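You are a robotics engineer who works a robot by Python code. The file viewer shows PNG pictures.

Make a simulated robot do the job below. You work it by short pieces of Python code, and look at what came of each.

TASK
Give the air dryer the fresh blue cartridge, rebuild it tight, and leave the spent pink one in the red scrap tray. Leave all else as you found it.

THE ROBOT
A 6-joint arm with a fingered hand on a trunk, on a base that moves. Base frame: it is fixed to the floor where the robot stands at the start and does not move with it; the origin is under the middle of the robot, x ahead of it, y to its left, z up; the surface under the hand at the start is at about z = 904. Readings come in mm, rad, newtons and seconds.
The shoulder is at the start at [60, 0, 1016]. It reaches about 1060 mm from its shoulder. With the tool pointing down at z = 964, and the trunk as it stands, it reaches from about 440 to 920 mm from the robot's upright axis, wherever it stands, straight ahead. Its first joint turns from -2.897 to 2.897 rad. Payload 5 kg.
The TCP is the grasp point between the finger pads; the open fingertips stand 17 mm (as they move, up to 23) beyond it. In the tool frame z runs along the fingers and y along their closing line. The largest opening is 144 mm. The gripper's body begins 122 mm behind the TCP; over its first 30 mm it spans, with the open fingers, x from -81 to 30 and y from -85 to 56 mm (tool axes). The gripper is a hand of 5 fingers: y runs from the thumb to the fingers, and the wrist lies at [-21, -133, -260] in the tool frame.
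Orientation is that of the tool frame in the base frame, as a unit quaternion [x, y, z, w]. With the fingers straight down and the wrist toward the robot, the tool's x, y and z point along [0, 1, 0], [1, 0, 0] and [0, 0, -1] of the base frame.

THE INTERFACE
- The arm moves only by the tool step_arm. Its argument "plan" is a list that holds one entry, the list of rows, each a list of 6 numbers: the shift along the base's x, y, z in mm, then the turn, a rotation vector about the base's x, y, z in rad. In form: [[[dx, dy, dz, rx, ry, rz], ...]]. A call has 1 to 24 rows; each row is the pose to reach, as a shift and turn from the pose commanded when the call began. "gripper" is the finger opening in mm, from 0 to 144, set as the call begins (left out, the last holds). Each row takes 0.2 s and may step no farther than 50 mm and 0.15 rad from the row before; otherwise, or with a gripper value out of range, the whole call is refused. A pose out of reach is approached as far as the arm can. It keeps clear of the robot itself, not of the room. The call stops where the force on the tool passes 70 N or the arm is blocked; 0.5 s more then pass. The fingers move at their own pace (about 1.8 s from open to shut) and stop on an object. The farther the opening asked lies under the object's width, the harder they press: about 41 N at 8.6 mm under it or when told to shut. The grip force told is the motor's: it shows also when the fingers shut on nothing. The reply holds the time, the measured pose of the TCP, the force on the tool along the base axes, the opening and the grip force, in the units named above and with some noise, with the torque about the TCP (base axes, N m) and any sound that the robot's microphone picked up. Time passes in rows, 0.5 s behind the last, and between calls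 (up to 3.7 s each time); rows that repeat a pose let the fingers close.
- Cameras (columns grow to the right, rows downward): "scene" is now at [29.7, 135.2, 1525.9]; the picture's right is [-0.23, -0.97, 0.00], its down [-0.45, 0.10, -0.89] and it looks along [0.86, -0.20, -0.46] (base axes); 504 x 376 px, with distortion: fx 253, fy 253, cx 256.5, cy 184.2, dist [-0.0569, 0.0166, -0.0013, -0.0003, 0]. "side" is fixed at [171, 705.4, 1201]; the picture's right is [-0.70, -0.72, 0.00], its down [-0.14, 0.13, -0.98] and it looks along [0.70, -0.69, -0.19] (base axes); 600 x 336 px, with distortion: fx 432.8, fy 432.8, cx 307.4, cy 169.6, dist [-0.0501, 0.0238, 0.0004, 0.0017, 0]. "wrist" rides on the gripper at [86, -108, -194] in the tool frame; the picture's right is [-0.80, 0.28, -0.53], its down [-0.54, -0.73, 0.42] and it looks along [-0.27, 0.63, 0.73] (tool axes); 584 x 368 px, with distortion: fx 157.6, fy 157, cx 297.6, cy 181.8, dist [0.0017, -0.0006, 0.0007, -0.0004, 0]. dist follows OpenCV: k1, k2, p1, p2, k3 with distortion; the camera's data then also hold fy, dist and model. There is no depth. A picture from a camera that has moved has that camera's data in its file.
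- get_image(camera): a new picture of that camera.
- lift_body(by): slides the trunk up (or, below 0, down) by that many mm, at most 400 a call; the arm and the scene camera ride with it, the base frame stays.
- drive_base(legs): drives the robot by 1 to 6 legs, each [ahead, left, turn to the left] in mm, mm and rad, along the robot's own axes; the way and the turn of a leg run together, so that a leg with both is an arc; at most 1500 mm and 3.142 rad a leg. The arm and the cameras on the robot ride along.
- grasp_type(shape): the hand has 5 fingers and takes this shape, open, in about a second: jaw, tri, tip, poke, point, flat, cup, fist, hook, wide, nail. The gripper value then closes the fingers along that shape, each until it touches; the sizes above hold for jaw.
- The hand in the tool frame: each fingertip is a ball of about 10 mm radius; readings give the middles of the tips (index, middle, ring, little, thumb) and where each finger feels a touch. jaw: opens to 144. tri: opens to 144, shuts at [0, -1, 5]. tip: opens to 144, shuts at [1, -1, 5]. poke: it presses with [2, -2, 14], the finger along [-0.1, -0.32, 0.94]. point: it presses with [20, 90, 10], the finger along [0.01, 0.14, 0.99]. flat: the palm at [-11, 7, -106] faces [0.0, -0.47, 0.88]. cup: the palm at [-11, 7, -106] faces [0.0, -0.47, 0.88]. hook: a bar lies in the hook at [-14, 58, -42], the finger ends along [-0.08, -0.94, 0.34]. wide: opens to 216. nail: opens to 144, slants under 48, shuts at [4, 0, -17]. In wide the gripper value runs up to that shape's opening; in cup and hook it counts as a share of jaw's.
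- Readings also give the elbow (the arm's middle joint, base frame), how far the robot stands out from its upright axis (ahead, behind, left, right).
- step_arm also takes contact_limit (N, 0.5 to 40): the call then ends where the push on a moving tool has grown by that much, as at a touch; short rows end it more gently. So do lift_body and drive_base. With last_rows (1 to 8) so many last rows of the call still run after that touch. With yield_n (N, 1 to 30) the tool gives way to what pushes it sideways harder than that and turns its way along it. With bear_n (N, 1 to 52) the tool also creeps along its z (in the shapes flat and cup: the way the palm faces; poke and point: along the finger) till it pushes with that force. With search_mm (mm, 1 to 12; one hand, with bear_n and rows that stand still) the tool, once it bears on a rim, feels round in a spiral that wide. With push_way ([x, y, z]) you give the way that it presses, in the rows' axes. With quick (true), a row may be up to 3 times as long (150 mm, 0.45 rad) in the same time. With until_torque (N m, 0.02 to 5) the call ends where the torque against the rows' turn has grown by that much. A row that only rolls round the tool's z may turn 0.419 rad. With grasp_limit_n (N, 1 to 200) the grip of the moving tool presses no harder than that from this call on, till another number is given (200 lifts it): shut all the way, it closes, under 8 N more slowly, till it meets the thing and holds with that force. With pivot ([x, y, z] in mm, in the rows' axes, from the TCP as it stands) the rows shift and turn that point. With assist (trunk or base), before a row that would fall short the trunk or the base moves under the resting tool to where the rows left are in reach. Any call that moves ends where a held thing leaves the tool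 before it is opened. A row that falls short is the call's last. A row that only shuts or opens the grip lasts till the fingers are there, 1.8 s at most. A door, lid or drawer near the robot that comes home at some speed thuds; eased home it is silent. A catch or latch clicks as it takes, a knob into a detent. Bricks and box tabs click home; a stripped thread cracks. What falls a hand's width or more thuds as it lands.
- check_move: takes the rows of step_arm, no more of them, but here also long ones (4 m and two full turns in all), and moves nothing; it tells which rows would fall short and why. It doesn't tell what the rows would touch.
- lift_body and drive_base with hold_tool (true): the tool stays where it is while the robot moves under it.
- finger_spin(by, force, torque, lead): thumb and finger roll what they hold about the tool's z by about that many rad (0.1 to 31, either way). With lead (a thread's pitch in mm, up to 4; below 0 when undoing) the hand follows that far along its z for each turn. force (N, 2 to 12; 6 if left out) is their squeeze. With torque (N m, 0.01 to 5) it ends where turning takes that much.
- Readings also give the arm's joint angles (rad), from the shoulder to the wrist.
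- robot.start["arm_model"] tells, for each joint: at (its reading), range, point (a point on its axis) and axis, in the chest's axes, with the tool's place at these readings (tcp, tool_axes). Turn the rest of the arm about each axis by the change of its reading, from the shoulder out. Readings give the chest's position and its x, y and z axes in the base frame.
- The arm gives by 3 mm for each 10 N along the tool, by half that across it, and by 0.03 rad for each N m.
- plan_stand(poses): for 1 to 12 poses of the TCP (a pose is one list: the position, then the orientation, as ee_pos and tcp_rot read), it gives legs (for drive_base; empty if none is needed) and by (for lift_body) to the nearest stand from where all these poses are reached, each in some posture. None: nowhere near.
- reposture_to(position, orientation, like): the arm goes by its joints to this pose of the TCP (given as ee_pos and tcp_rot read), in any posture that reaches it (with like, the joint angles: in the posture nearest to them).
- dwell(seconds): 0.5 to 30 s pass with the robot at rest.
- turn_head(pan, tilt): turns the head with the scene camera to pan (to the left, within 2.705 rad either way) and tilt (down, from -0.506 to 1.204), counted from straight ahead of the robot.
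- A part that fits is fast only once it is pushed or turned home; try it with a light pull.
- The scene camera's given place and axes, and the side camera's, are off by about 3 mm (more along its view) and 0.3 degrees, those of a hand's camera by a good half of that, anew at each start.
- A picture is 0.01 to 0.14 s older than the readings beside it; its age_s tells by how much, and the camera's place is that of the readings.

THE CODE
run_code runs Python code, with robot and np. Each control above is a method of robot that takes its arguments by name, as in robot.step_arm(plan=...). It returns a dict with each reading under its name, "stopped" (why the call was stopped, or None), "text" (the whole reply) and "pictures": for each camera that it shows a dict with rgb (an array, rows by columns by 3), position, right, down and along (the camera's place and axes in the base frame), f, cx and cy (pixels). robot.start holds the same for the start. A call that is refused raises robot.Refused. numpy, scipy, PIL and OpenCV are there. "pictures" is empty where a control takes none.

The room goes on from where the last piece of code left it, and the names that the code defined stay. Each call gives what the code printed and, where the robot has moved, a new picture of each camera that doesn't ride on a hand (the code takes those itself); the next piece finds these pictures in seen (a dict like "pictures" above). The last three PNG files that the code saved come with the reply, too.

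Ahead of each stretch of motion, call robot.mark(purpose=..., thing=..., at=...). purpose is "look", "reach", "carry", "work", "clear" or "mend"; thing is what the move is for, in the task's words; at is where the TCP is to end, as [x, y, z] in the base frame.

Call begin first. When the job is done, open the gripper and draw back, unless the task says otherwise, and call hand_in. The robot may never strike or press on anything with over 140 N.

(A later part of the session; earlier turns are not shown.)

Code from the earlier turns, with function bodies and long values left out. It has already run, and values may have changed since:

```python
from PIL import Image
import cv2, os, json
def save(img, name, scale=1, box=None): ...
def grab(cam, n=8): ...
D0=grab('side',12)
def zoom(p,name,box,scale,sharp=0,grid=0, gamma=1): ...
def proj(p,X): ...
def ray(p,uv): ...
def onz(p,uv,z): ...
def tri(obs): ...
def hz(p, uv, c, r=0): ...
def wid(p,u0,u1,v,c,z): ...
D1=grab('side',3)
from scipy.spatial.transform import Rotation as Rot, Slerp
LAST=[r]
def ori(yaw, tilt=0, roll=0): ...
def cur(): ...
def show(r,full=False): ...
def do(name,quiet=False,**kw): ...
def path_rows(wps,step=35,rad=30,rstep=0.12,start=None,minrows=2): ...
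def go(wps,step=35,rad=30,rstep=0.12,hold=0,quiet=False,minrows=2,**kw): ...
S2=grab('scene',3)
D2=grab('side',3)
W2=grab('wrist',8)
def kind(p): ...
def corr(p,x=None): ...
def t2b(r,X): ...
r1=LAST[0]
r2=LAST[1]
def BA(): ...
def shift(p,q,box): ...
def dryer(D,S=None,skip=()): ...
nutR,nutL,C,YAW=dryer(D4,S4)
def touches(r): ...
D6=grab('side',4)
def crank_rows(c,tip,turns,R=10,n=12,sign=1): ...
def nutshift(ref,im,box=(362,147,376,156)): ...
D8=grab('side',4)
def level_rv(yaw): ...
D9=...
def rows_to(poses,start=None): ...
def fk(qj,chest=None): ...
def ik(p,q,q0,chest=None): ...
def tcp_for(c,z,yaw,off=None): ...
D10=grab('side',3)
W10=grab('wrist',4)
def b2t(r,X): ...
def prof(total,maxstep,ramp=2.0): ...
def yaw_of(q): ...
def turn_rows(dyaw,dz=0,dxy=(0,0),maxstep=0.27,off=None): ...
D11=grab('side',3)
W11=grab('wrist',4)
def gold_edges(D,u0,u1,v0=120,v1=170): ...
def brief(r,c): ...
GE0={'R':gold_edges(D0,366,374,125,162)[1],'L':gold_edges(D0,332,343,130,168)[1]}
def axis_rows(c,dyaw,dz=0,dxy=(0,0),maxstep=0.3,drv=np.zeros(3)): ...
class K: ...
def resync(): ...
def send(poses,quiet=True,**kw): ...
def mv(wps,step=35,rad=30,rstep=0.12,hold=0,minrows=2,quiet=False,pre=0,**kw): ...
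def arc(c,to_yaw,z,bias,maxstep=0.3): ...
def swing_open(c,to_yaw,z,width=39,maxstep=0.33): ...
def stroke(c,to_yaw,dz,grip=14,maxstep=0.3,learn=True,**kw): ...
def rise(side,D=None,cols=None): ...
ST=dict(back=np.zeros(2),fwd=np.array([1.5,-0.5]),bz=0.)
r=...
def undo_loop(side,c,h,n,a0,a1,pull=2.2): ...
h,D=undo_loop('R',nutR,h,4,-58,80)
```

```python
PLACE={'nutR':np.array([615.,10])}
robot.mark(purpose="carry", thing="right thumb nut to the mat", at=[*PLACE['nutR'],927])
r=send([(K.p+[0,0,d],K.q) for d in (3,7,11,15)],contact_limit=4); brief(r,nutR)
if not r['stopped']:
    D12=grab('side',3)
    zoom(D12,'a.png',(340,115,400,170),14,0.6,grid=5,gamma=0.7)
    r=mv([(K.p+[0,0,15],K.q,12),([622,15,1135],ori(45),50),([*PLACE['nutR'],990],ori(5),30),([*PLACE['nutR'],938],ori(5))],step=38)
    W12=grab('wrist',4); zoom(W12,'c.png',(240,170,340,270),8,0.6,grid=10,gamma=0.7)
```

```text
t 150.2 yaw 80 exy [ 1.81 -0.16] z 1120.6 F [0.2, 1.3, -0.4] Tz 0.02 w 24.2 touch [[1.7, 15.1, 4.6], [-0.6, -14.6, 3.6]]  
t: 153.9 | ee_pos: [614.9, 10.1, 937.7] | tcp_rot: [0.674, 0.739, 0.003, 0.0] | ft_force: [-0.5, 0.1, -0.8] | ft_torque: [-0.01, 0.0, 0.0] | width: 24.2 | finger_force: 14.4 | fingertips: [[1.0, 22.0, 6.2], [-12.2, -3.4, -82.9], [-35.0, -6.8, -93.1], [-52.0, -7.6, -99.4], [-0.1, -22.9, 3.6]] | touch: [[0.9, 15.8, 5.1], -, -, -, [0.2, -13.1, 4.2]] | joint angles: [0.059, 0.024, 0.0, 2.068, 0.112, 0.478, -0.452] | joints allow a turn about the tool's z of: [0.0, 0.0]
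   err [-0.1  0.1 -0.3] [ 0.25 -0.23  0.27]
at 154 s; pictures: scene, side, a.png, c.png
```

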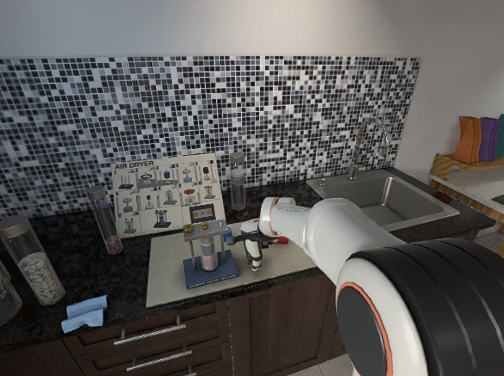

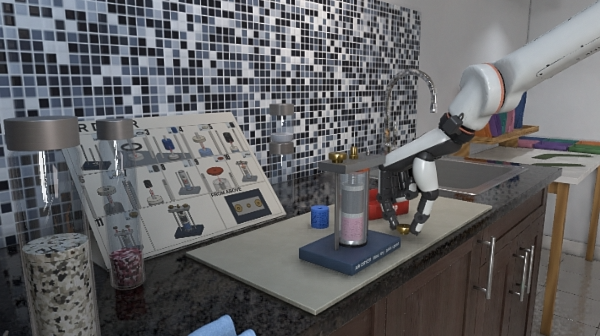

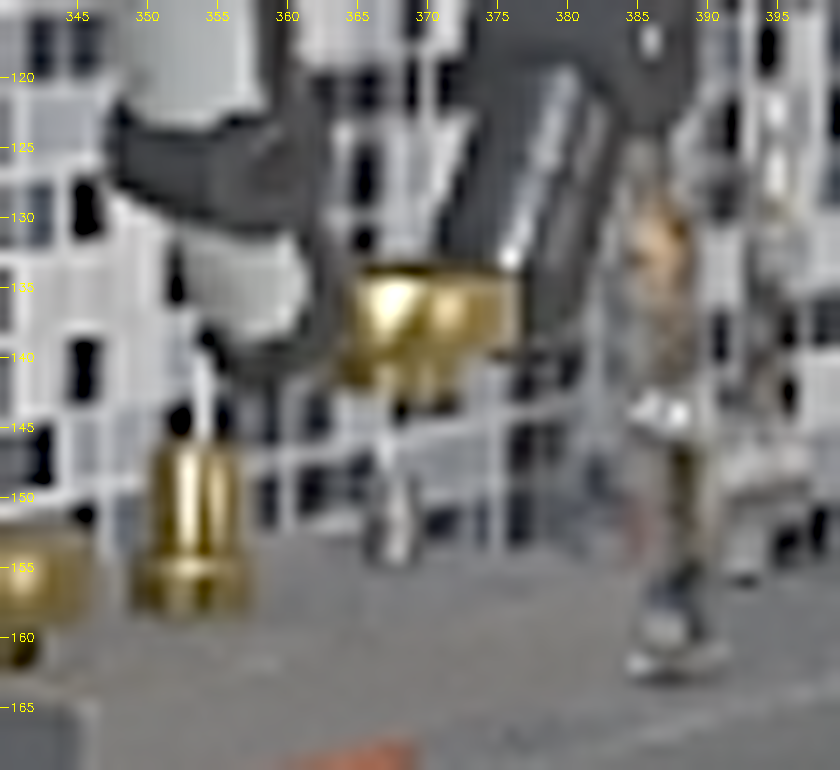

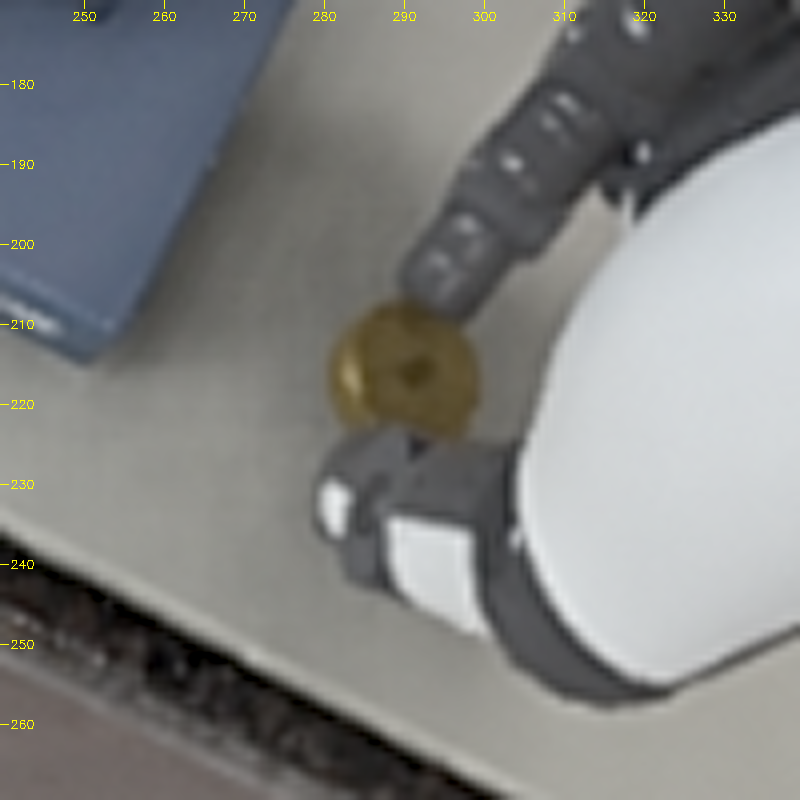

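```python
r=send([(K.p+[0,0,-d],K.q) for d in (4,7,9,11,13,15)],contact_limit=2.5,quiet=False)
print(touches(r))
```

```text
t: 155.7 | ee_pos: [614.8, 9.1, 924.9] | tcp_rot: [0.674, 0.739, 0.003, 0.0] | ft_force: [0.4, 0.2, 0.6] | ft_torque: [0.0, 0.01, -0.02] | width: 24.3 | finger_force: 14.2 | fingertips: [[0.0, 21.7, 4.7], [-12.2, -3.4, -82.9], [-35.0, -6.8, -93.1], [-52.0, -7.6, -99.4], [-0.1, -22.9, 3.6]] | touch: [[1.3, 15.5, 5.3], -, -, -, [0.0, -15.0, 4.4]] | joint angles: [0.059, 0.04, 0.0, 2.082, 0.134, 0.445, -0.461] | joints allow a turn about the tool's z of: [0.0, 0.0] | stopped in row 6: the force on the tool changed by as much as was asked; the commanded pose now lies on the row's line, as far along as the tool got
[array([630.14,  11.84, 919.67]), None, None, None, array([599.88,   7.74, 920.43])]
at 156 s; pictures: scene, side
```

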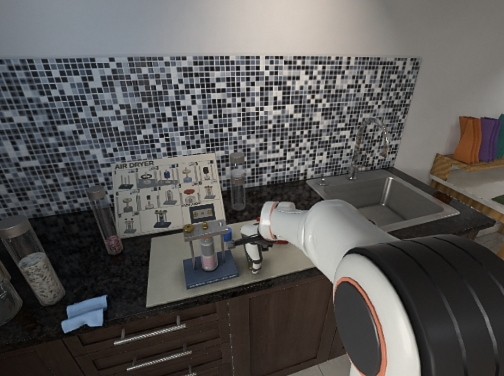

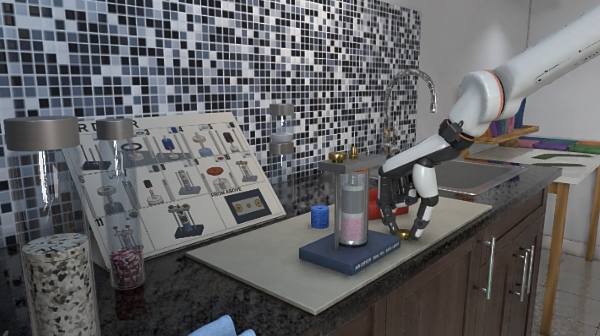

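```python
MAT=907.8
GRASP={'nutR':(cur(),LAST[-1])}
robot.mark(purpose="clear", thing="right thumb nut", at=[615,9,960])
r=send([(K.p,K.q),(K.p+[0,0,6],K.q)],gripper=41)
robot.mark(purpose="reach", thing="left thumb nut", at=[*nutL,1099])
p1,q1=tcp_for(nutL,1113,YAW-68)
r=mv([([615,10,1140],ori(0),45),([p1[0],p1[1],1140],q1,22),(p1,q1)],step=40,rstep=0.14)
D13=grab('side',3); W13=grab('wrist',6); S13=grab('scene',3)
print(dryer(D13,S13))
zoom(D13,'a.png',(300,100,430,250),7,0.6,grid=10,gamma=0.7)
zoom(W13,'c.png',(240,170,340,270),8,0.6,grid=10,gamma=0.7)
```

```text
t: 161.7 | ee_pos: [629.6, 189.5, 1112.0] | tcp_rot: [0.97, 0.242, -0.003, -0.001] | ft_force: [0.9, 0.4, -0.4] | ft_torque: [0.02, 0.03, -0.03] | width: 41.2 | finger_force: 0.1 | fingertips: [[0.2, 32.1, 5.8], [-12.8, -5.7, -67.2], [-36.0, -9.8, -78.6], [-52.3, -12.1, -87.2], [0.9, -32.3, 3.8]] | joint angles: [-0.545, 0.36, 0.0, 1.204, -1.288, 1.972, 0.963] | joints allow a turn about the tool's z of: [0.524, -3.142]
   err [ 0.43 -0.23 -1.  ] [ 0.03  0.36 -0.03]
dryer shift [ 0.78 -0.05] 0.5328565046701627 n 5 rms 0.07128763352696431
(array([639.11,  98.69]), array([629.45, 190.31]), array([634.28, 144.5 ]), np.float64(6.032856504670162))
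at 162 s; pictures: scene, side, a.png, c.png
```

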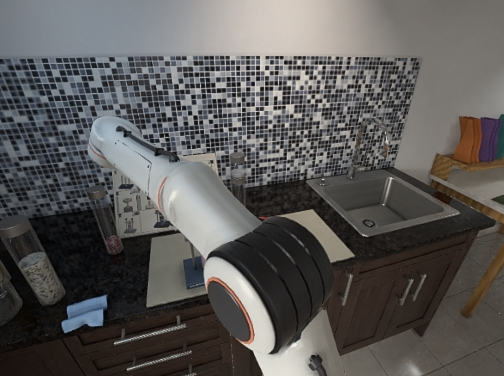

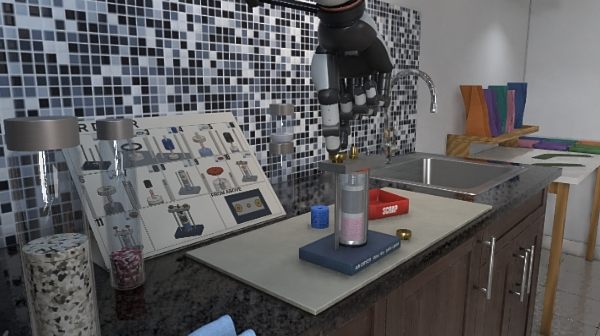

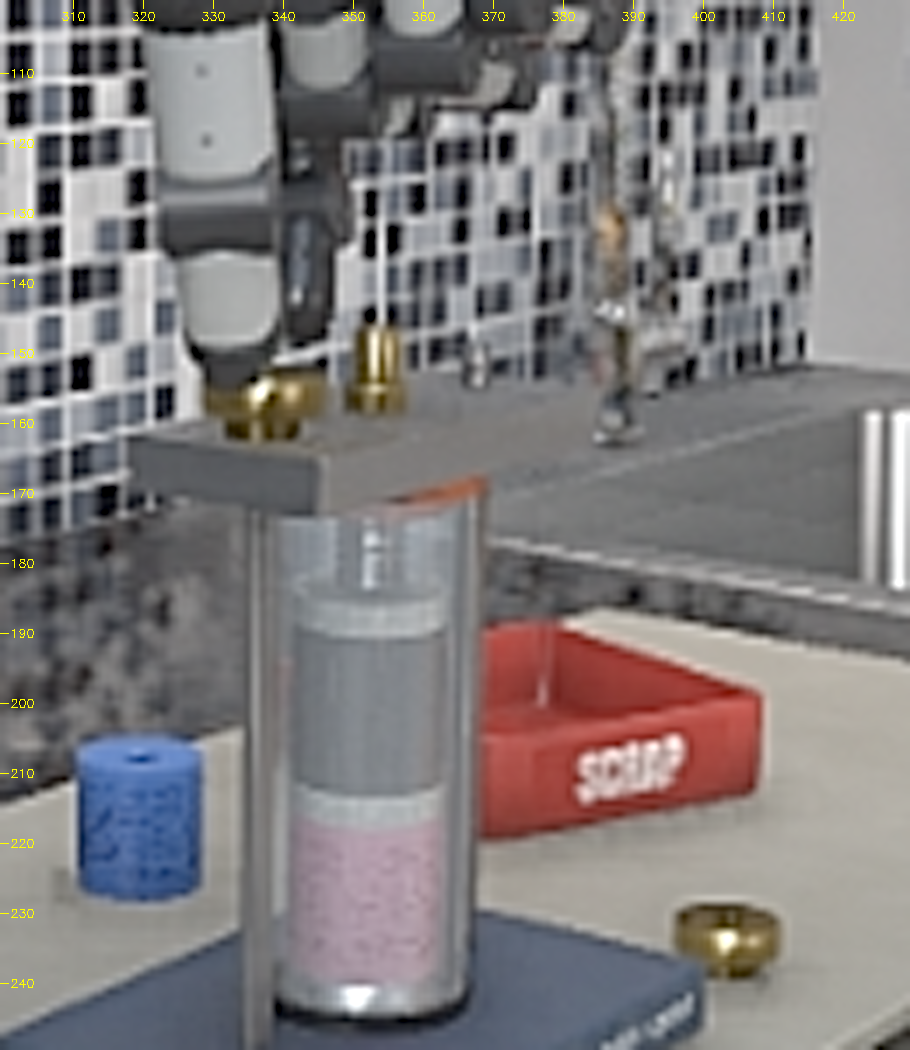

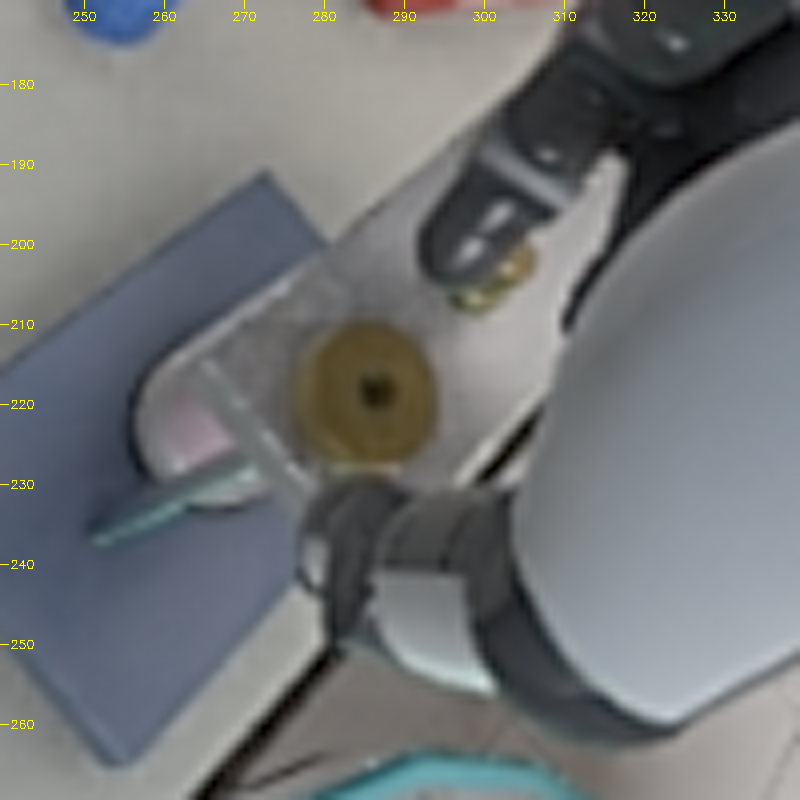

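```python
print('vision',onz(corr(W13),(286.1,218.1),1094.8),nutL)
e=cur()[0]-K.p
p2,q2=tcp_for(nutL,1098.8,YAW-68); p2=p2-e*[1,1,0.5]
r=mv([(p2,q2)],step=6,contact_limit=5,gripper=38,quiet=True); brief(r,nutL)
robot.mark(purpose="work", thing="undo the left thumb nut", at=[*nutL,1105])
ST=dict(back=-e[:2],fwd=-e[:2],bz=0.)
r=send([(K.p,K.q)]+arc(nutL,-60,K.p[2],ST['fwd'],0.08),gripper=0,grasp_limit_n=25); brief(r,nutL)
for a in (-52,-44):
    r=send(arc(nutL,a,K.p[2],ST['fwd'],0.08)); brief(r,nutL)
    if abs(r['ft_torque'][2])>0.6: break
D14=grab('side',3); dryer(D14)
```

```text
vision [ 629.98  190.15 1094.8 ] [629.37 190.41]
  t 162.8 yaw -68 exy [0.33 0.26] z 1100.2 F [0.0, 0.9, 0.4] Tz 0.01 w 36.3 touch []  
  t 164.5 yaw -60 exy [0.34 0.19] z 1100.4 F [-0.9, -1.8, 0.2] Tz -0.05 w 23.9 touch [[0.3, 16.3, 6.4], [-0.8, -14.1, 5.0]]  
  t 165.4 yaw -53 exy [ 0.34 -0.  ] z 1100.3 F [-0.5, -1.7, -0.4] Tz -0.06 w 23.9 touch [[0.9, 14.2, 6.3], [-0.8, -13.9, 5.1]]  
  t 166.3 yaw -44 exy [ 0.04 -0.21] z 1100.4 F [-0.4, -3.0, 0.0] Tz -0.04 w 23.9 touch [[1.7, 15.2, 5.6], [-1.0, -14.3, 5.1]]  
dryer shift [0.82 0.09] 0.6033953629625571 n 3 rms 0.05742580892208342
at 166 s; pictures: scene, side
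```

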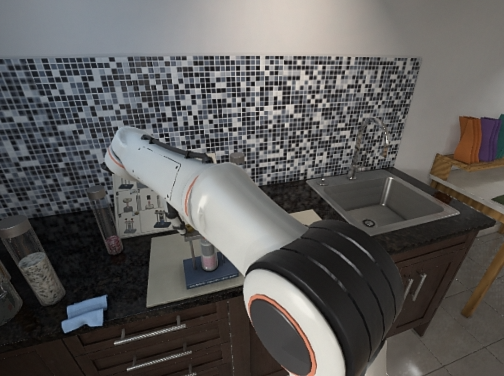

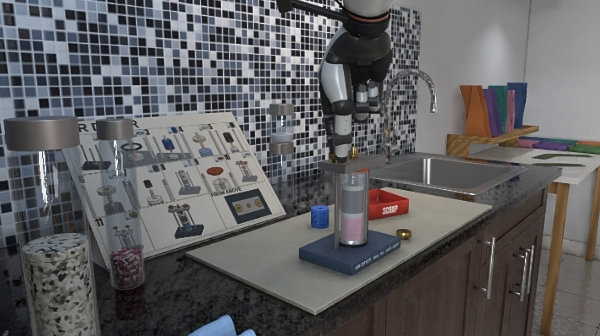

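```python
r=send(arc(nutL,60,K.p[2]+0.0,ST['fwd'],0.3),grasp_limit_n=14); brief(r,nutL)
h=1.25*124/360
D=grab('side',3); print('rise',rise('L',D),rise('L',D,(334,341)),'exp',h)
ST['fwd']=ST['fwd']+0.15*np.array(r['ft_force'][:2])
def undo_loop(side,c,h,n,a0,a1,pull=0):
    for i in range(n):
        r,e=swing_open(c,a0,1099.8+max(0,h-2.5),width=38)
        if r['stopped'] or np.linalg.norm(e)>3.5: print('check'); break
        r,e=stroke(c,a1,0.47+pull); h+=1.25*(a1-a0-4)/360
        D=grab('side',3); print('rise',rise(side,D),'expected %.2f'%h)
        if r['stopped'] or np.linalg.norm(r['ft_force'][:2])>8: break
        if pull and r['ft_force'][2]>-1.8: print('maybe free'); break
    return h,D
h,D=undo_loop('L',nutL,h,4,-76,60)
dryer(D); print(ST)
zoom(D,'a.png',(310,120,380,175),14,0.6,grid=5,gamma=0.7)
```

```text
t 168.6 yaw 60 exy [ 1.77 -0.06] z 1101.1 F [2.5, -4.7, 0.3] Tz -0.01 w 23.2 touch [[0.2, 15.2, 5.4], [0.1, -15.5, 6.3]]  
rise 0.59 0.2 exp 0.4305555555555556
  t 173.1 yaw -76 exy [ 1.23 -0.07] z 1101.0 F [0.1, 0.5, 0.5] Tz 0.03 w 37.5 touch []  
  t 176.8 yaw 60 exy [1.37 0.13] z 1100.7 F [0.7, 0.8, 0.0] Tz -0.02 w 24.6 touch [[0.2, 14.0, 6.0], [2.1, -15.4, 4.4]]  
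rise 1.08 expected 0.89
  t 180.4 yaw -76 exy [-0.57  0.83] z 1100.6 F [0.2, -0.1, -0.2] Tz -0.02 w 35.2 touch []  
  t 183.9 yaw 60 exy [ 1.17 -0.57] z 1100.7 F [2.1, -2.1, -0.4] Tz -0.05 w 23.3 touch [[1.5, 13.7, 6.2], [-1.4, -15.4, 4.0]]  
rise 1.55 expected 1.35
  t 187.5 yaw -76 exy [0.23 0.03] z 1099.6 F [-0.9, -0.4, -0.6] Tz 0.01 w 37.7 touch []  
  t 190.8 yaw 60 exy [ 1.07 -0.66] z 1100.5 F [2.8, -0.2, -0.6] Tz -0.06 w 26.4 touch [[-0.8, 13.8, 4.4], [0.8, -15.0, 3.8]]  
rise 2.08 expected 1.81
  t 194.4 yaw -76 exy [1.03 0.13] z 1099.4 F [-0.3, 0.3, 0.1] Tz 0.01 w 35.3 touch []  
  t 198.0 yaw 60 exy [ 2.27 -0.26] z 1101.1 F [1.7, -1.4, -0.1] Tz -0.07 w 22.3 touch [[2.2, 14.4, 5.6], [-0.3, -15.7, 3.4]]  
rise 2.46 expected 2.26
dryer shift [0.88 0.04] 0.6364761985894674 n 3 rms 0.05960727970410724
{'back': array([-1.2 , -0.13]), 'fwd': array([ 1.04, -0.91]), 'bz': -0.5600000000000365}
at 198 s; pictures: scene, side, a.png
```

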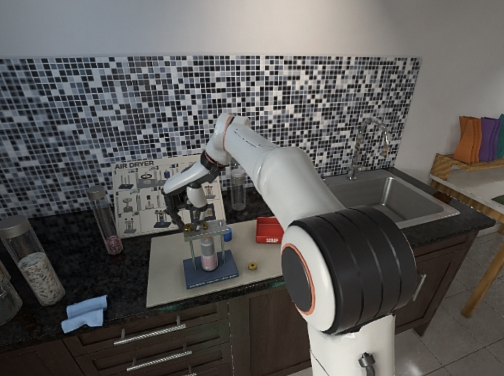

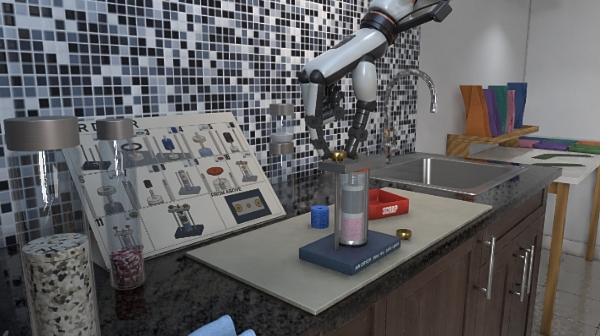

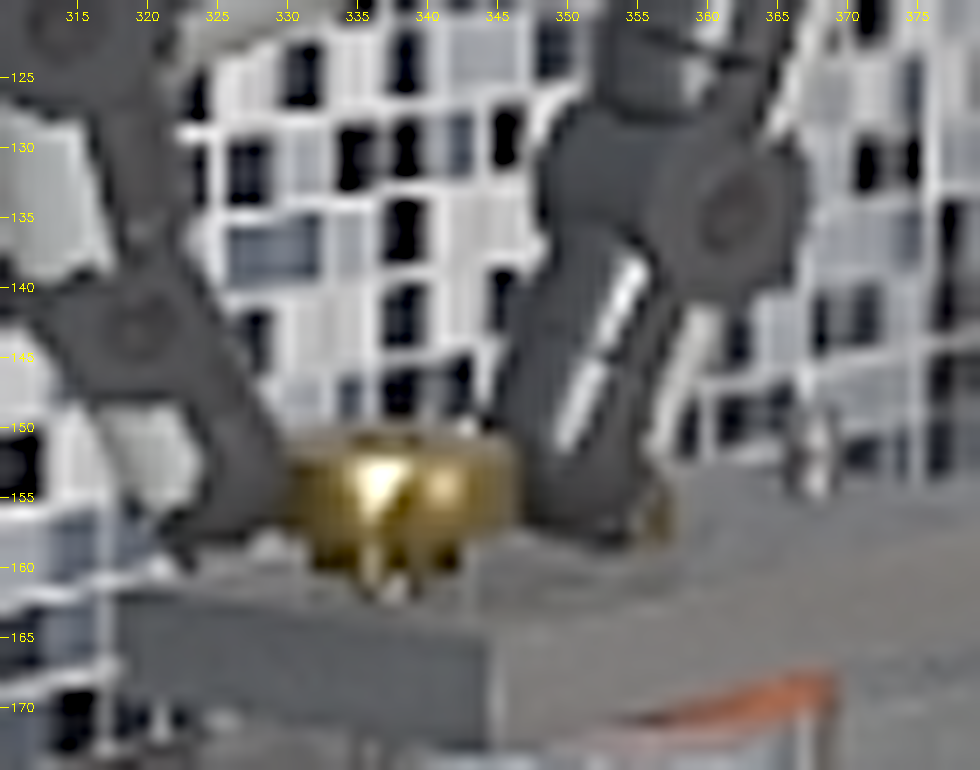

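```python
DL1=D; rL1=LAST[-1]
h=2.4
h,D=undo_loop('L',nutL,h,5,-80,62)
if not LAST[-1]['stopped'] and 'touch' in LAST[-1] and h>4.7:
    h,D=undo_loop('L',nutL,h,4,-80,62,pull=2.4)
dryer(D); print(ST)
zoom(D,'a.png',(310,120,380,175),14,0.6,grid=5,gamma=0.7)
```

```text
t 201.9 yaw -80 exy [-0.03 -0.49] z 1100.6 F [0.6, 1.0, 1.0] Tz 0.03 w 38.3 touch [[-3.3, 40.5, 2.9]]  
  t 205.8 yaw 62 exy [ 0.67 -1.48] z 1100.4 F [0.7, -0.2, 0.0] Tz 0.01 w 23.9 touch [[0.3, 14.0, 6.4], [2.0, -15.4, 3.9]]  
rise 2.86 expected 2.88
  t 209.4 yaw -80 exy [ 0.57 -0.19] z 1100.4 F [0.3, 1.1, 0.2] Tz 0.02 w 38.2 touch [[-4.3, 40.7, 2.1]]  
  t 213.2 yaw 62 exy [ 1.08 -0.29] z 1102.0 F [0.6, -0.4, -0.2] Tz -0.01 w 22.2 touch [[0.4, 14.1, 6.3], [-0.3, -14.4, 4.4]]  
rise 3.39 expected 3.36
  t 216.9 yaw -80 exy [-0.73  1.21] z 1101.7 F [-0.6, 0.5, 0.2] Tz 0.02 w 41.1 touch []  
  t 220.5 yaw 62 exy [ 2.58 -1.99] z 1100.8 F [3.2, -3.2, 0.4] Tz -0.03 w 26.2 touch [[1.8, 15.3, 5.3], [3.2, -15.0, 3.8]]  
rise 3.86 expected 3.84
  t 224.3 yaw -80 exy [-0.63  0.31] z 1101.2 F [0.5, 0.2, 0.8] Tz 0.01 w 38.4 touch [[-4.4, 40.2, 2.0]]  
  t 228.2 yaw 62 exy [ 1.37 -1.08] z 1100.4 F [0.7, 1.0, 0.5] Tz -0.06 w 23.5 touch [[1.3, 13.6, 7.1], [2.2, -14.6, 5.1]]  
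rise 4.38 expected 4.32
  t 232.8 yaw -80 exy [-0.63  1.41] z 1100.5 F [0.3, 0.8, 0.3] Tz 0.0 w 36.9 touch [[-3.7, 40.6, 2.4]]  
  t 236.8 yaw 62 exy [ 3.47 -0.28] z 1100.7 F [-0.3, -1.9, 0.0] Tz -0.05 w 24.6 touch [[1.9, 13.7, 5.8], [0.0, -14.5, 3.5]]  
rise 4.9 expected 4.80
  t 240.6 yaw -80 exy [0.97 0.41] z 1103.2 F [-0.7, -0.2, -0.6] Tz -0.02 w 37.5 touch []  
  t 244.4 yaw 62 exy [ 3.47 -0.88] z 1104.9 F [-0.6, 0.0, -0.2] Tz 0.01 w 23.8 touch [[2.1, 15.0, 6.5], [2.7, -15.2, 4.3]]  
rise 7.72 expected 5.28
maybe free
dryer shift [0.84 0.11] 0.615492020779173 n 3 rms 0.05915620185400322
{'back': array([-1.01, -1.19]), 'fwd': array([ 1.68, -1.61]), 'bz': -1.4050000000002}
at 244 s; pictures: scene, side, a.png
```

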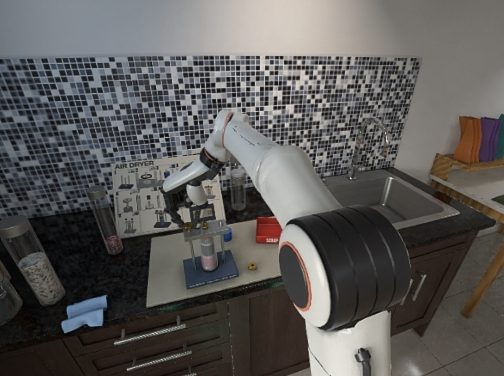

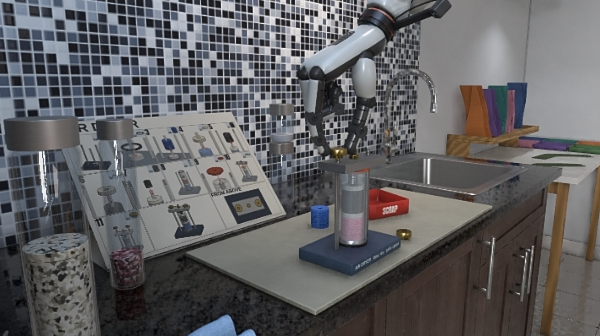

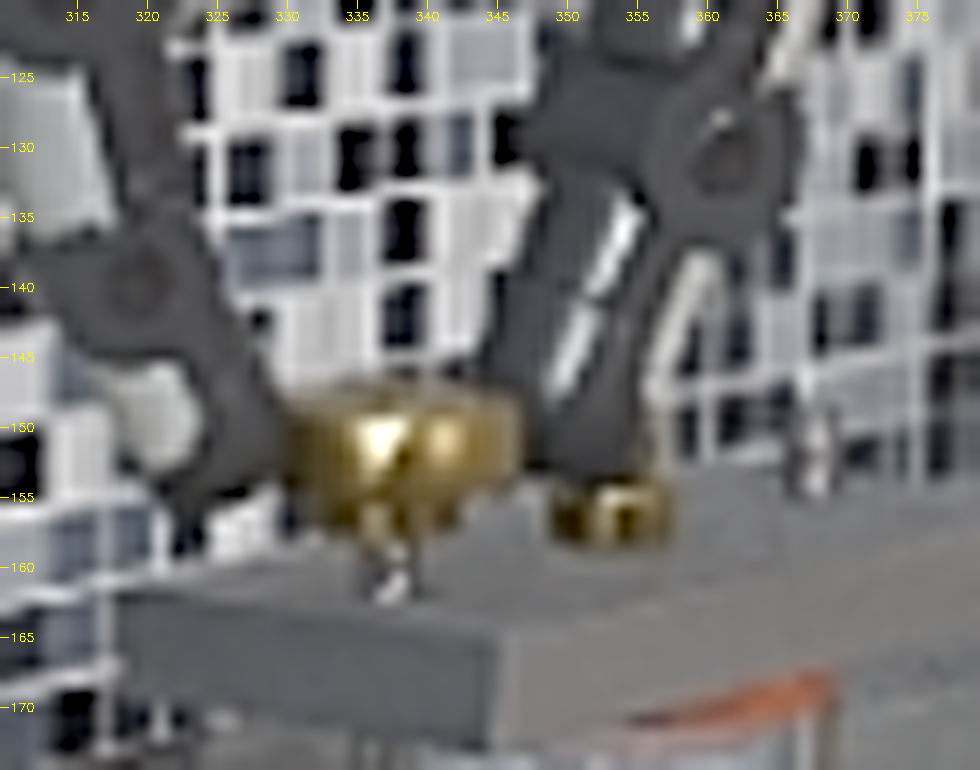

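```python
PLACE['nutL']=np.array([660.,8])
robot.mark(purpose="carry", thing="left thumb nut to the mat", at=[*PLACE['nutL'],925])
r=send([(K.p+[0,0,d],K.q) for d in (3,7,11)],contact_limit=4); brief(r,nutL)
PLACE['nutL']=np.array([617.,-38])
if not r['stopped']:
    r=mv([(K.p+[0,0,26],K.q,15),([620,-30,1142],ori(15),60),([*PLACE['nutL'],990],ori(5),30),([*PLACE['nutL'],932],ori(5))],step=42)
    r=send([(K.p+[0,0,-d],K.q) for d in (3,5,7,9,11)],contact_limit=2.5,quiet=False)
    GRASP['nutL']=(cur(),LAST[-1])
```

```text
t 245.5 yaw 62 exy [ 1.97 -0.48] z 1118.0 F [0.2, -0.2, -2.0] Tz 0.0 w 23.9 touch [[2.1, 14.0, 6.1], [3.1, -16.2, 4.6]]  
t: 249.9 | ee_pos: [618.5, -36.4, 933.3] | tcp_rot: [0.678, 0.735, -0.003, 0.001] | ft_force: [-0.3, -0.4, -0.8] | ft_torque: [0.04, 0.01, 0.02] | width: 23.9 | finger_force: 6.1 | fingertips: [[1.7, 21.7, 5.5], [-12.1, -2.5, -83.2], [-36.1, -5.8, -94.5], [-53.5, -7.3, -100.3], [1.2, -23.7, 4.1]] | touch: [[3.6, 14.5, 6.0], -, -, -, [3.8, -14.9, 4.0]] | joint angles: [0.159, 0.052, 0.0, 2.044, 0.213, 0.506, -0.635] | joints allow a turn about the tool's z of: [0.0, -1.92]
   err [1.5 1.6 1.3] [-0.33  0.15 -0.38]
t: 251.4 | ee_pos: [617.2, -35.4, 925.9] | tcp_rot: [0.678, 0.735, -0.001, 0.001] | ft_force: [-0.1, 0.5, 0.1] | ft_torque: [0.0, 0.0, -0.01] | width: 24.1 | finger_force: 8.4 | fingertips: [[0.2, 20.6, 5.8], [-11.2, -3.1, -84.1], [-36.1, -5.8, -94.5], [-53.5, -7.3, -100.3], [-0.1, -24.3, 3.7]] | touch: [[3.0, 13.8, 6.4], -, -, -, [3.5, -14.6, 4.2]] | joint angles: [0.159, 0.059, 0.0, 2.056, 0.232, 0.483, -0.644] | joints allow a turn about the tool's z of: [0.0, -1.92] | stopped in row 5: the force on the tool changed by as much as was asked; the commanded pose now lies on the row's line, as far along as the tool got
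at 251 s; pictures: scene, side
```

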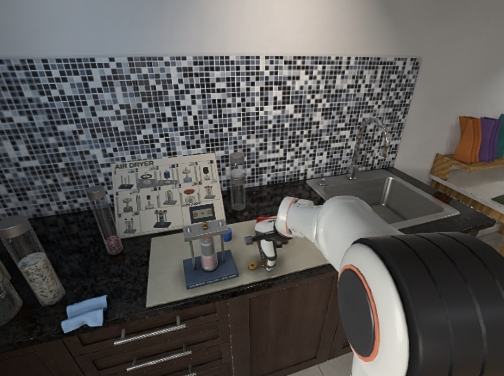

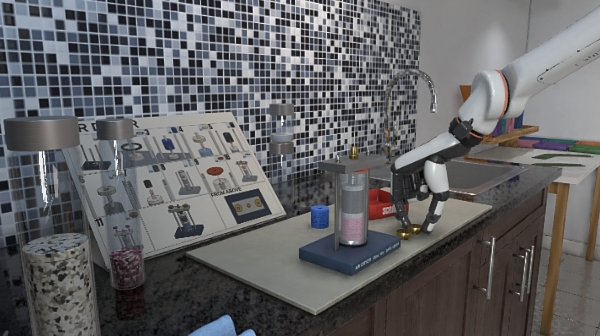

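```python
def at(t): return min(LAST,key=lambda r:abs(r['t']-t))
def tool_cam(p,r):
    p=corr(p); q=Rot.from_quat(r['tcp_rot']).inv(); o=dict(p)
    o['position']=q.apply(p['position']-np.array(r['ee_pos']))
    for k in ('right','down','along'): o[k]=q.apply(p[k])
    return o
V={'D2':tool_cam(D2,r2),'D10':tool_cam(D10,at(89.2)),'D13':tool_cam(D13,at(161.7)),'DL1':tool_cam(DL1,rL1),'D11':tool_cam(D11,at(93.3)),'D0':tool_cam(D0,robot.start),'D1':tool_cam(D1,r1),
   'W2':tool_cam(W2,r2),'W10':tool_cam(W10,at(89.2)),'S2':tool_cam(S2,r2)}
def handview(n,scale=6,model=None,name=None):
    p=V[n]; u=proj(p,[[-20,-10,-90]])[0]; x0=max(0,int(u[0])-75); y0=max(0,int(u[1])-75); box=(x0,y0,min(x0+150,p['rgb'].shape[1]),y0+150)
    c=zoom(p,name or 't.png',box,scale,0.6,grid=10,gamma=0.6)
    if model is not None:
        for X,rad in model:
            uu=proj(p,X)[0]; z=(X-p['position'])@p['along']
            cv2.circle(c,(int((uu[0]-x0+.5)*scale),int((uu[1]-y0+.5)*scale)),int(rad*p['f']/z*scale),(255,60,60),1)
    Image.fromarray(c).save(name or 't.png'); print(n,box,p['position'])
    return c
handview('DL1',8,name='a.png'); handview('D10',8,name='b.png'); handview('D2',8,name='c.png');
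```

```text
DL1 (262, 16, 412, 166) [ 633.85  283.3  -102.99]
D10 (305, 16, 455, 166) [   2.43 -771.33  -94.82]
D2 (305, 2, 455, 152) [ 648.43 -415.5   -72.19]
at 251 s; pictures: a.png, b.png, c.png
```

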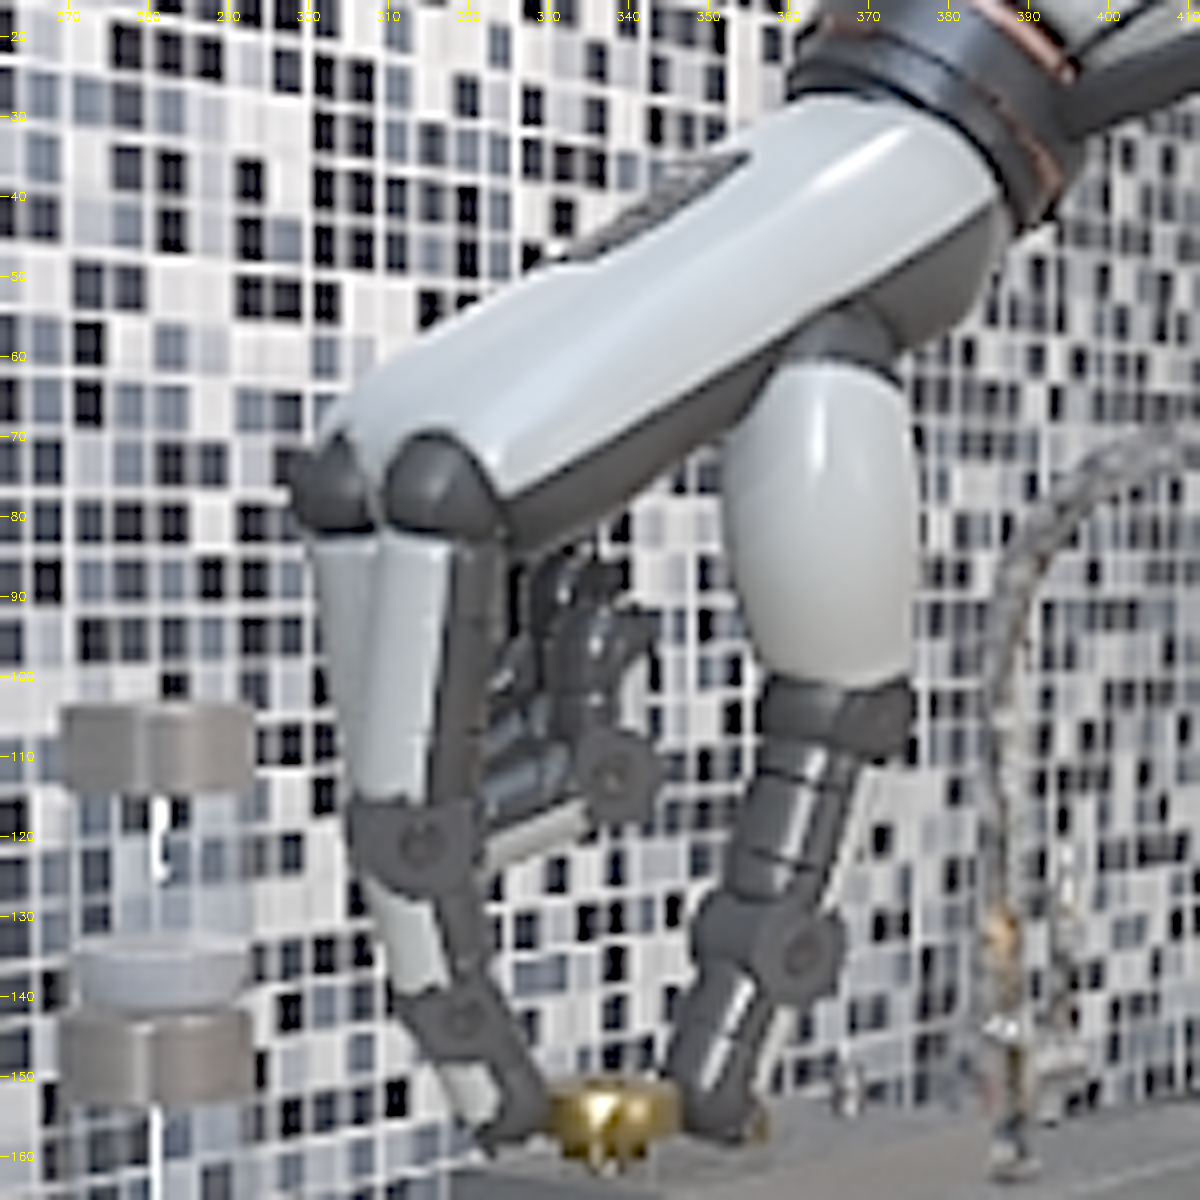

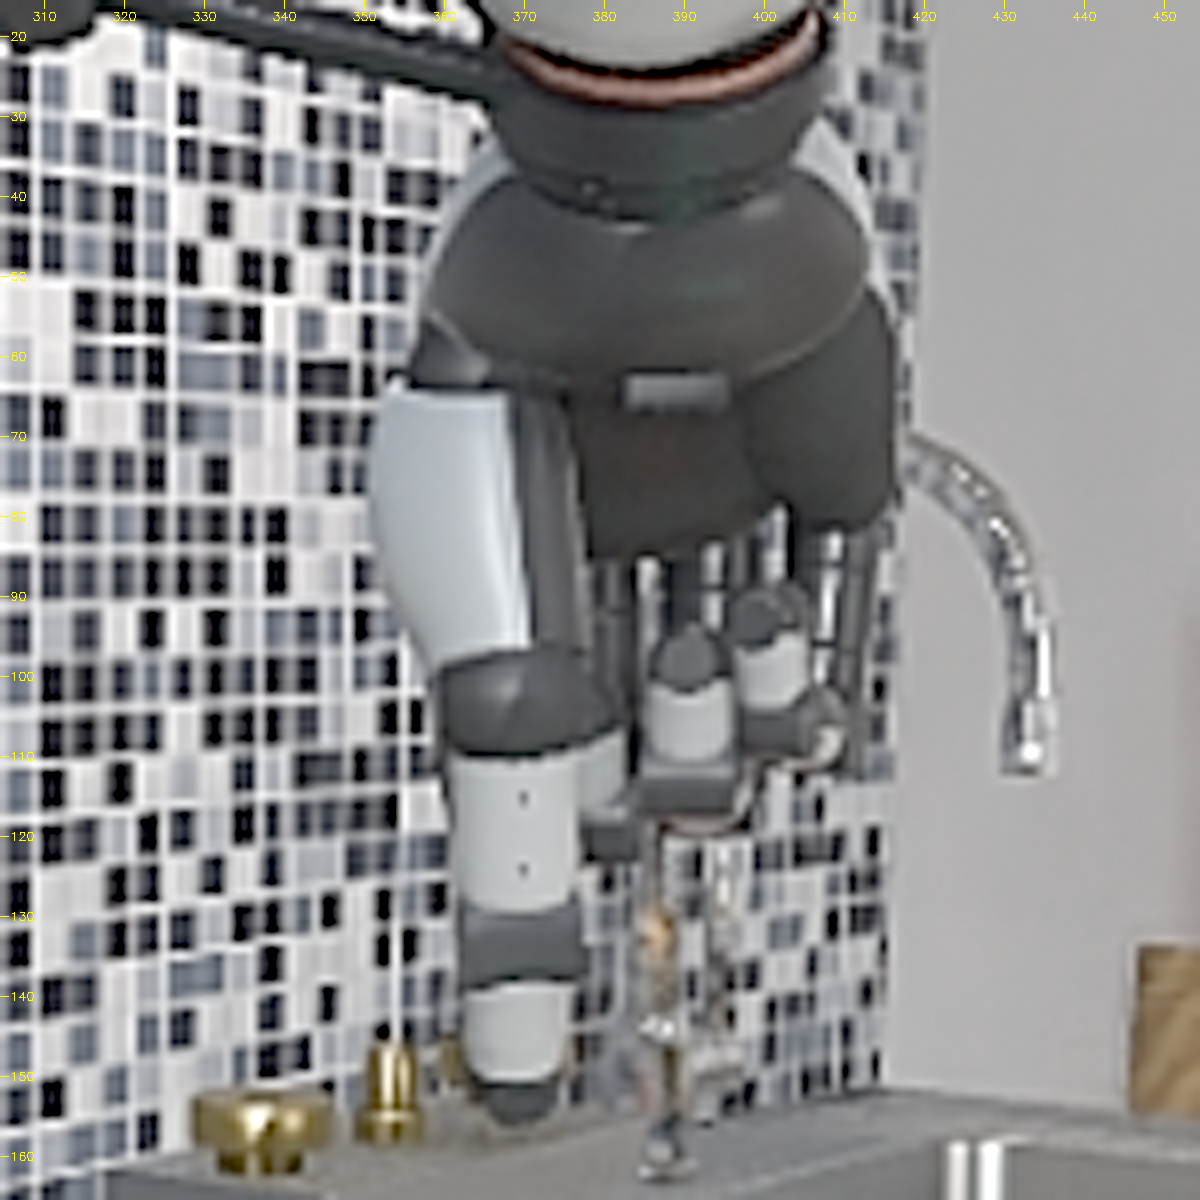

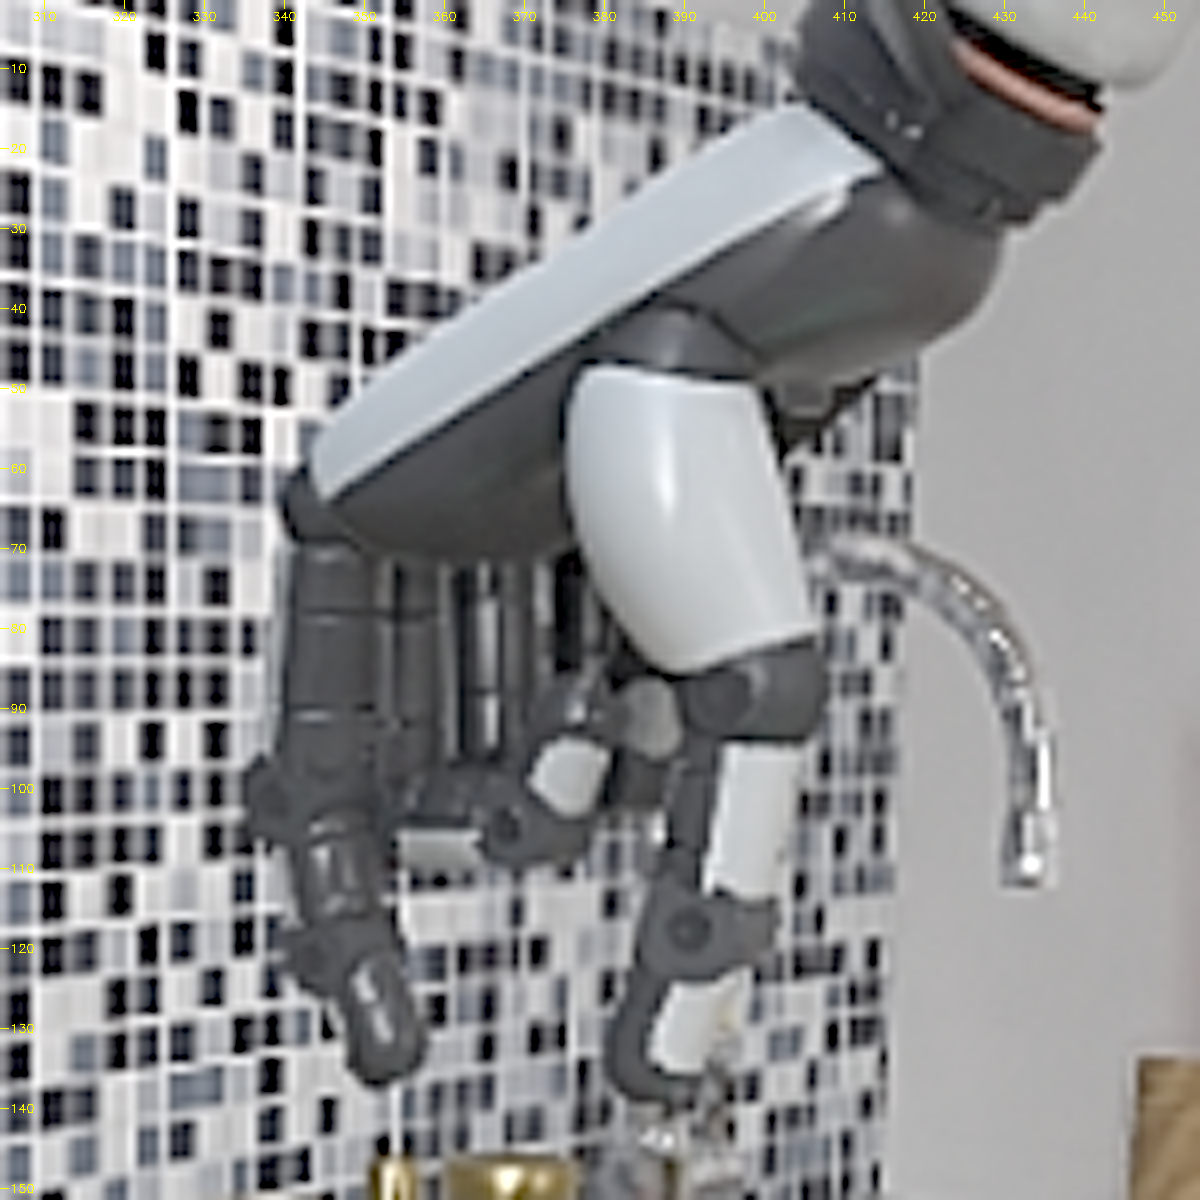

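```python
def onplane(p,uv,ax,val):
    d=ray(p,uv); return p['position']+d*(val-p['position'][ax])/d[ax]
print('DL1')
for n,uv,x in [('iMCP',(316.5,77),12),('iPIP',(313.3,121),17),('iDIP',(319,142.7),13),('itip',(326,153),1),('tCMC',(365,60),8),('tMCP',(366,106),0),('tIP',(361,134),12),('ttip',(350.5,151),0),('mDIP',(337.8,112.5),-3),('mtip',(338,96),-12),('meta',(364,80),7)]:
    print(n,onplane(V['DL1'],uv,0,x))
print('D2')
for n,uv,x in [('iMCP',(345,63),12),('iPIP',(337.5,101.5),17),('iDIP',(343,121.5),13),('tCMC',(388,47),8),('tMCP',(398,88),0),('tIP',(390.3,117.5),12),('mDIP',(367.5,104.5),-3),('meta',(389,65),7)]:
    print(n,onplane(V['D2'],uv,0,x))
print('D10')
for n,uv,y in [('tMCP',(369.5,103),-52),('tIP',(369.5,134),-40),('metaL',(351,78),-45),('metaR',(377.5,78),-45),('palm edge',(385,85.5),35),('palm edge2',(398,82),25),('hypo',(408,82),10),('hypoR',(416.5,70),0),('heel',(388,62.5),-50),('pad',(389,66.5),-40),
               ('ringDIP',(390.5,116.5),5),('ringPIP',(393,119.5),40),('midDIP',(380,123),8),('litDIP',(401,110),0),('litPIP',(408,112),30),('litR',(413,100),30),('ringtip',(390.5,93.5),-12)]:
    print(n,onplane(V['D10'],uv,1,y))
print(tri([(V['DL1'],(365,60)),(V['D10'],(364,62)),(V['D2'],(388,47))]))
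print(tri([(V['DL1'],(366,106)),(V['D10'],(369.5,103)),(V['D2'],(398,88))]))
print(tri([(V['DL1'],(316.5,77)),(V['D2'],(346,63))]))
```

```text
DL1
iMCP [  12.     39.28 -112.17]
iPIP [ 17.    46.04 -46.25]
iDIP [ 13.    34.82 -11.89]
itip [ 1.   17.81  7.06]
tCMC [   8.    -44.22 -139.18]
tMCP [  0.   -52.37 -66.59]
tIP [ 12.   -38.34 -22.6 ]
ttip [  0.   -26.1    6.25]
mDIP [ -3.    -3.61 -56.84]
mtip [-12.    -7.58 -82.69]
meta [   7.    -43.86 -108.15]
D2
iMCP [  12.     44.68 -114.53]
iPIP [ 17.    56.42 -47.07]
iDIP [ 13.    46.5  -11.42]
tCMC [   8.    -38.7  -137.56]
tMCP [  0.   -55.26 -71.25]
tIP [ 12.   -49.51 -22.92]
mDIP [ -3.     5.52 -42.45]
meta [   7.    -41.01 -108.62]
D10
tMCP [ -0.91 -52.   -72.27]
tIP [ -2.14 -40.   -20.38]
metaL [  30.    -45.   -112.58]
metaR [ -12.96  -45.   -112.44]
palm edge [ -28.39   35.   -101.02]
palm edge2 [ -50.64   25.   -107.07]
hypo [ -66.76   10.   -106.83]
hypoR [ -79.38    0.   -126.82]
heel [ -28.89  -50.   -136.7 ]
pad [ -31.11  -40.   -130.91]
ringDIP [-38.3    5.   -47.12]
ringPIP [-44.84  40.   -39.52]
midDIP [-20.45   8.   -35.3 ]
litDIP [-55.68   0.   -58.83]
litPIP [-70.48  30.   -53.94]
litR [-78.48  30.   -75.39]
ringtip [-36.23 -12.   -87.22]
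(array([  10.51,  -41.54, -138.17]), [array([-0.79,  0.54]), array([-0.7 ,  0.07]), array([ 0.75, -0.6 ])])
(array([ -1.35, -53.69, -70.02]), [array([ 0.39, -2.17]), array([0.24, 1.42]), array([-0.47,  0.75])])
(array([  14.99,   40.39, -113.19]), [array([ 0.04, -0.72]), array([-0.02,  0.62])])
at 251 s; pictures: none, as the robot has not moved
```

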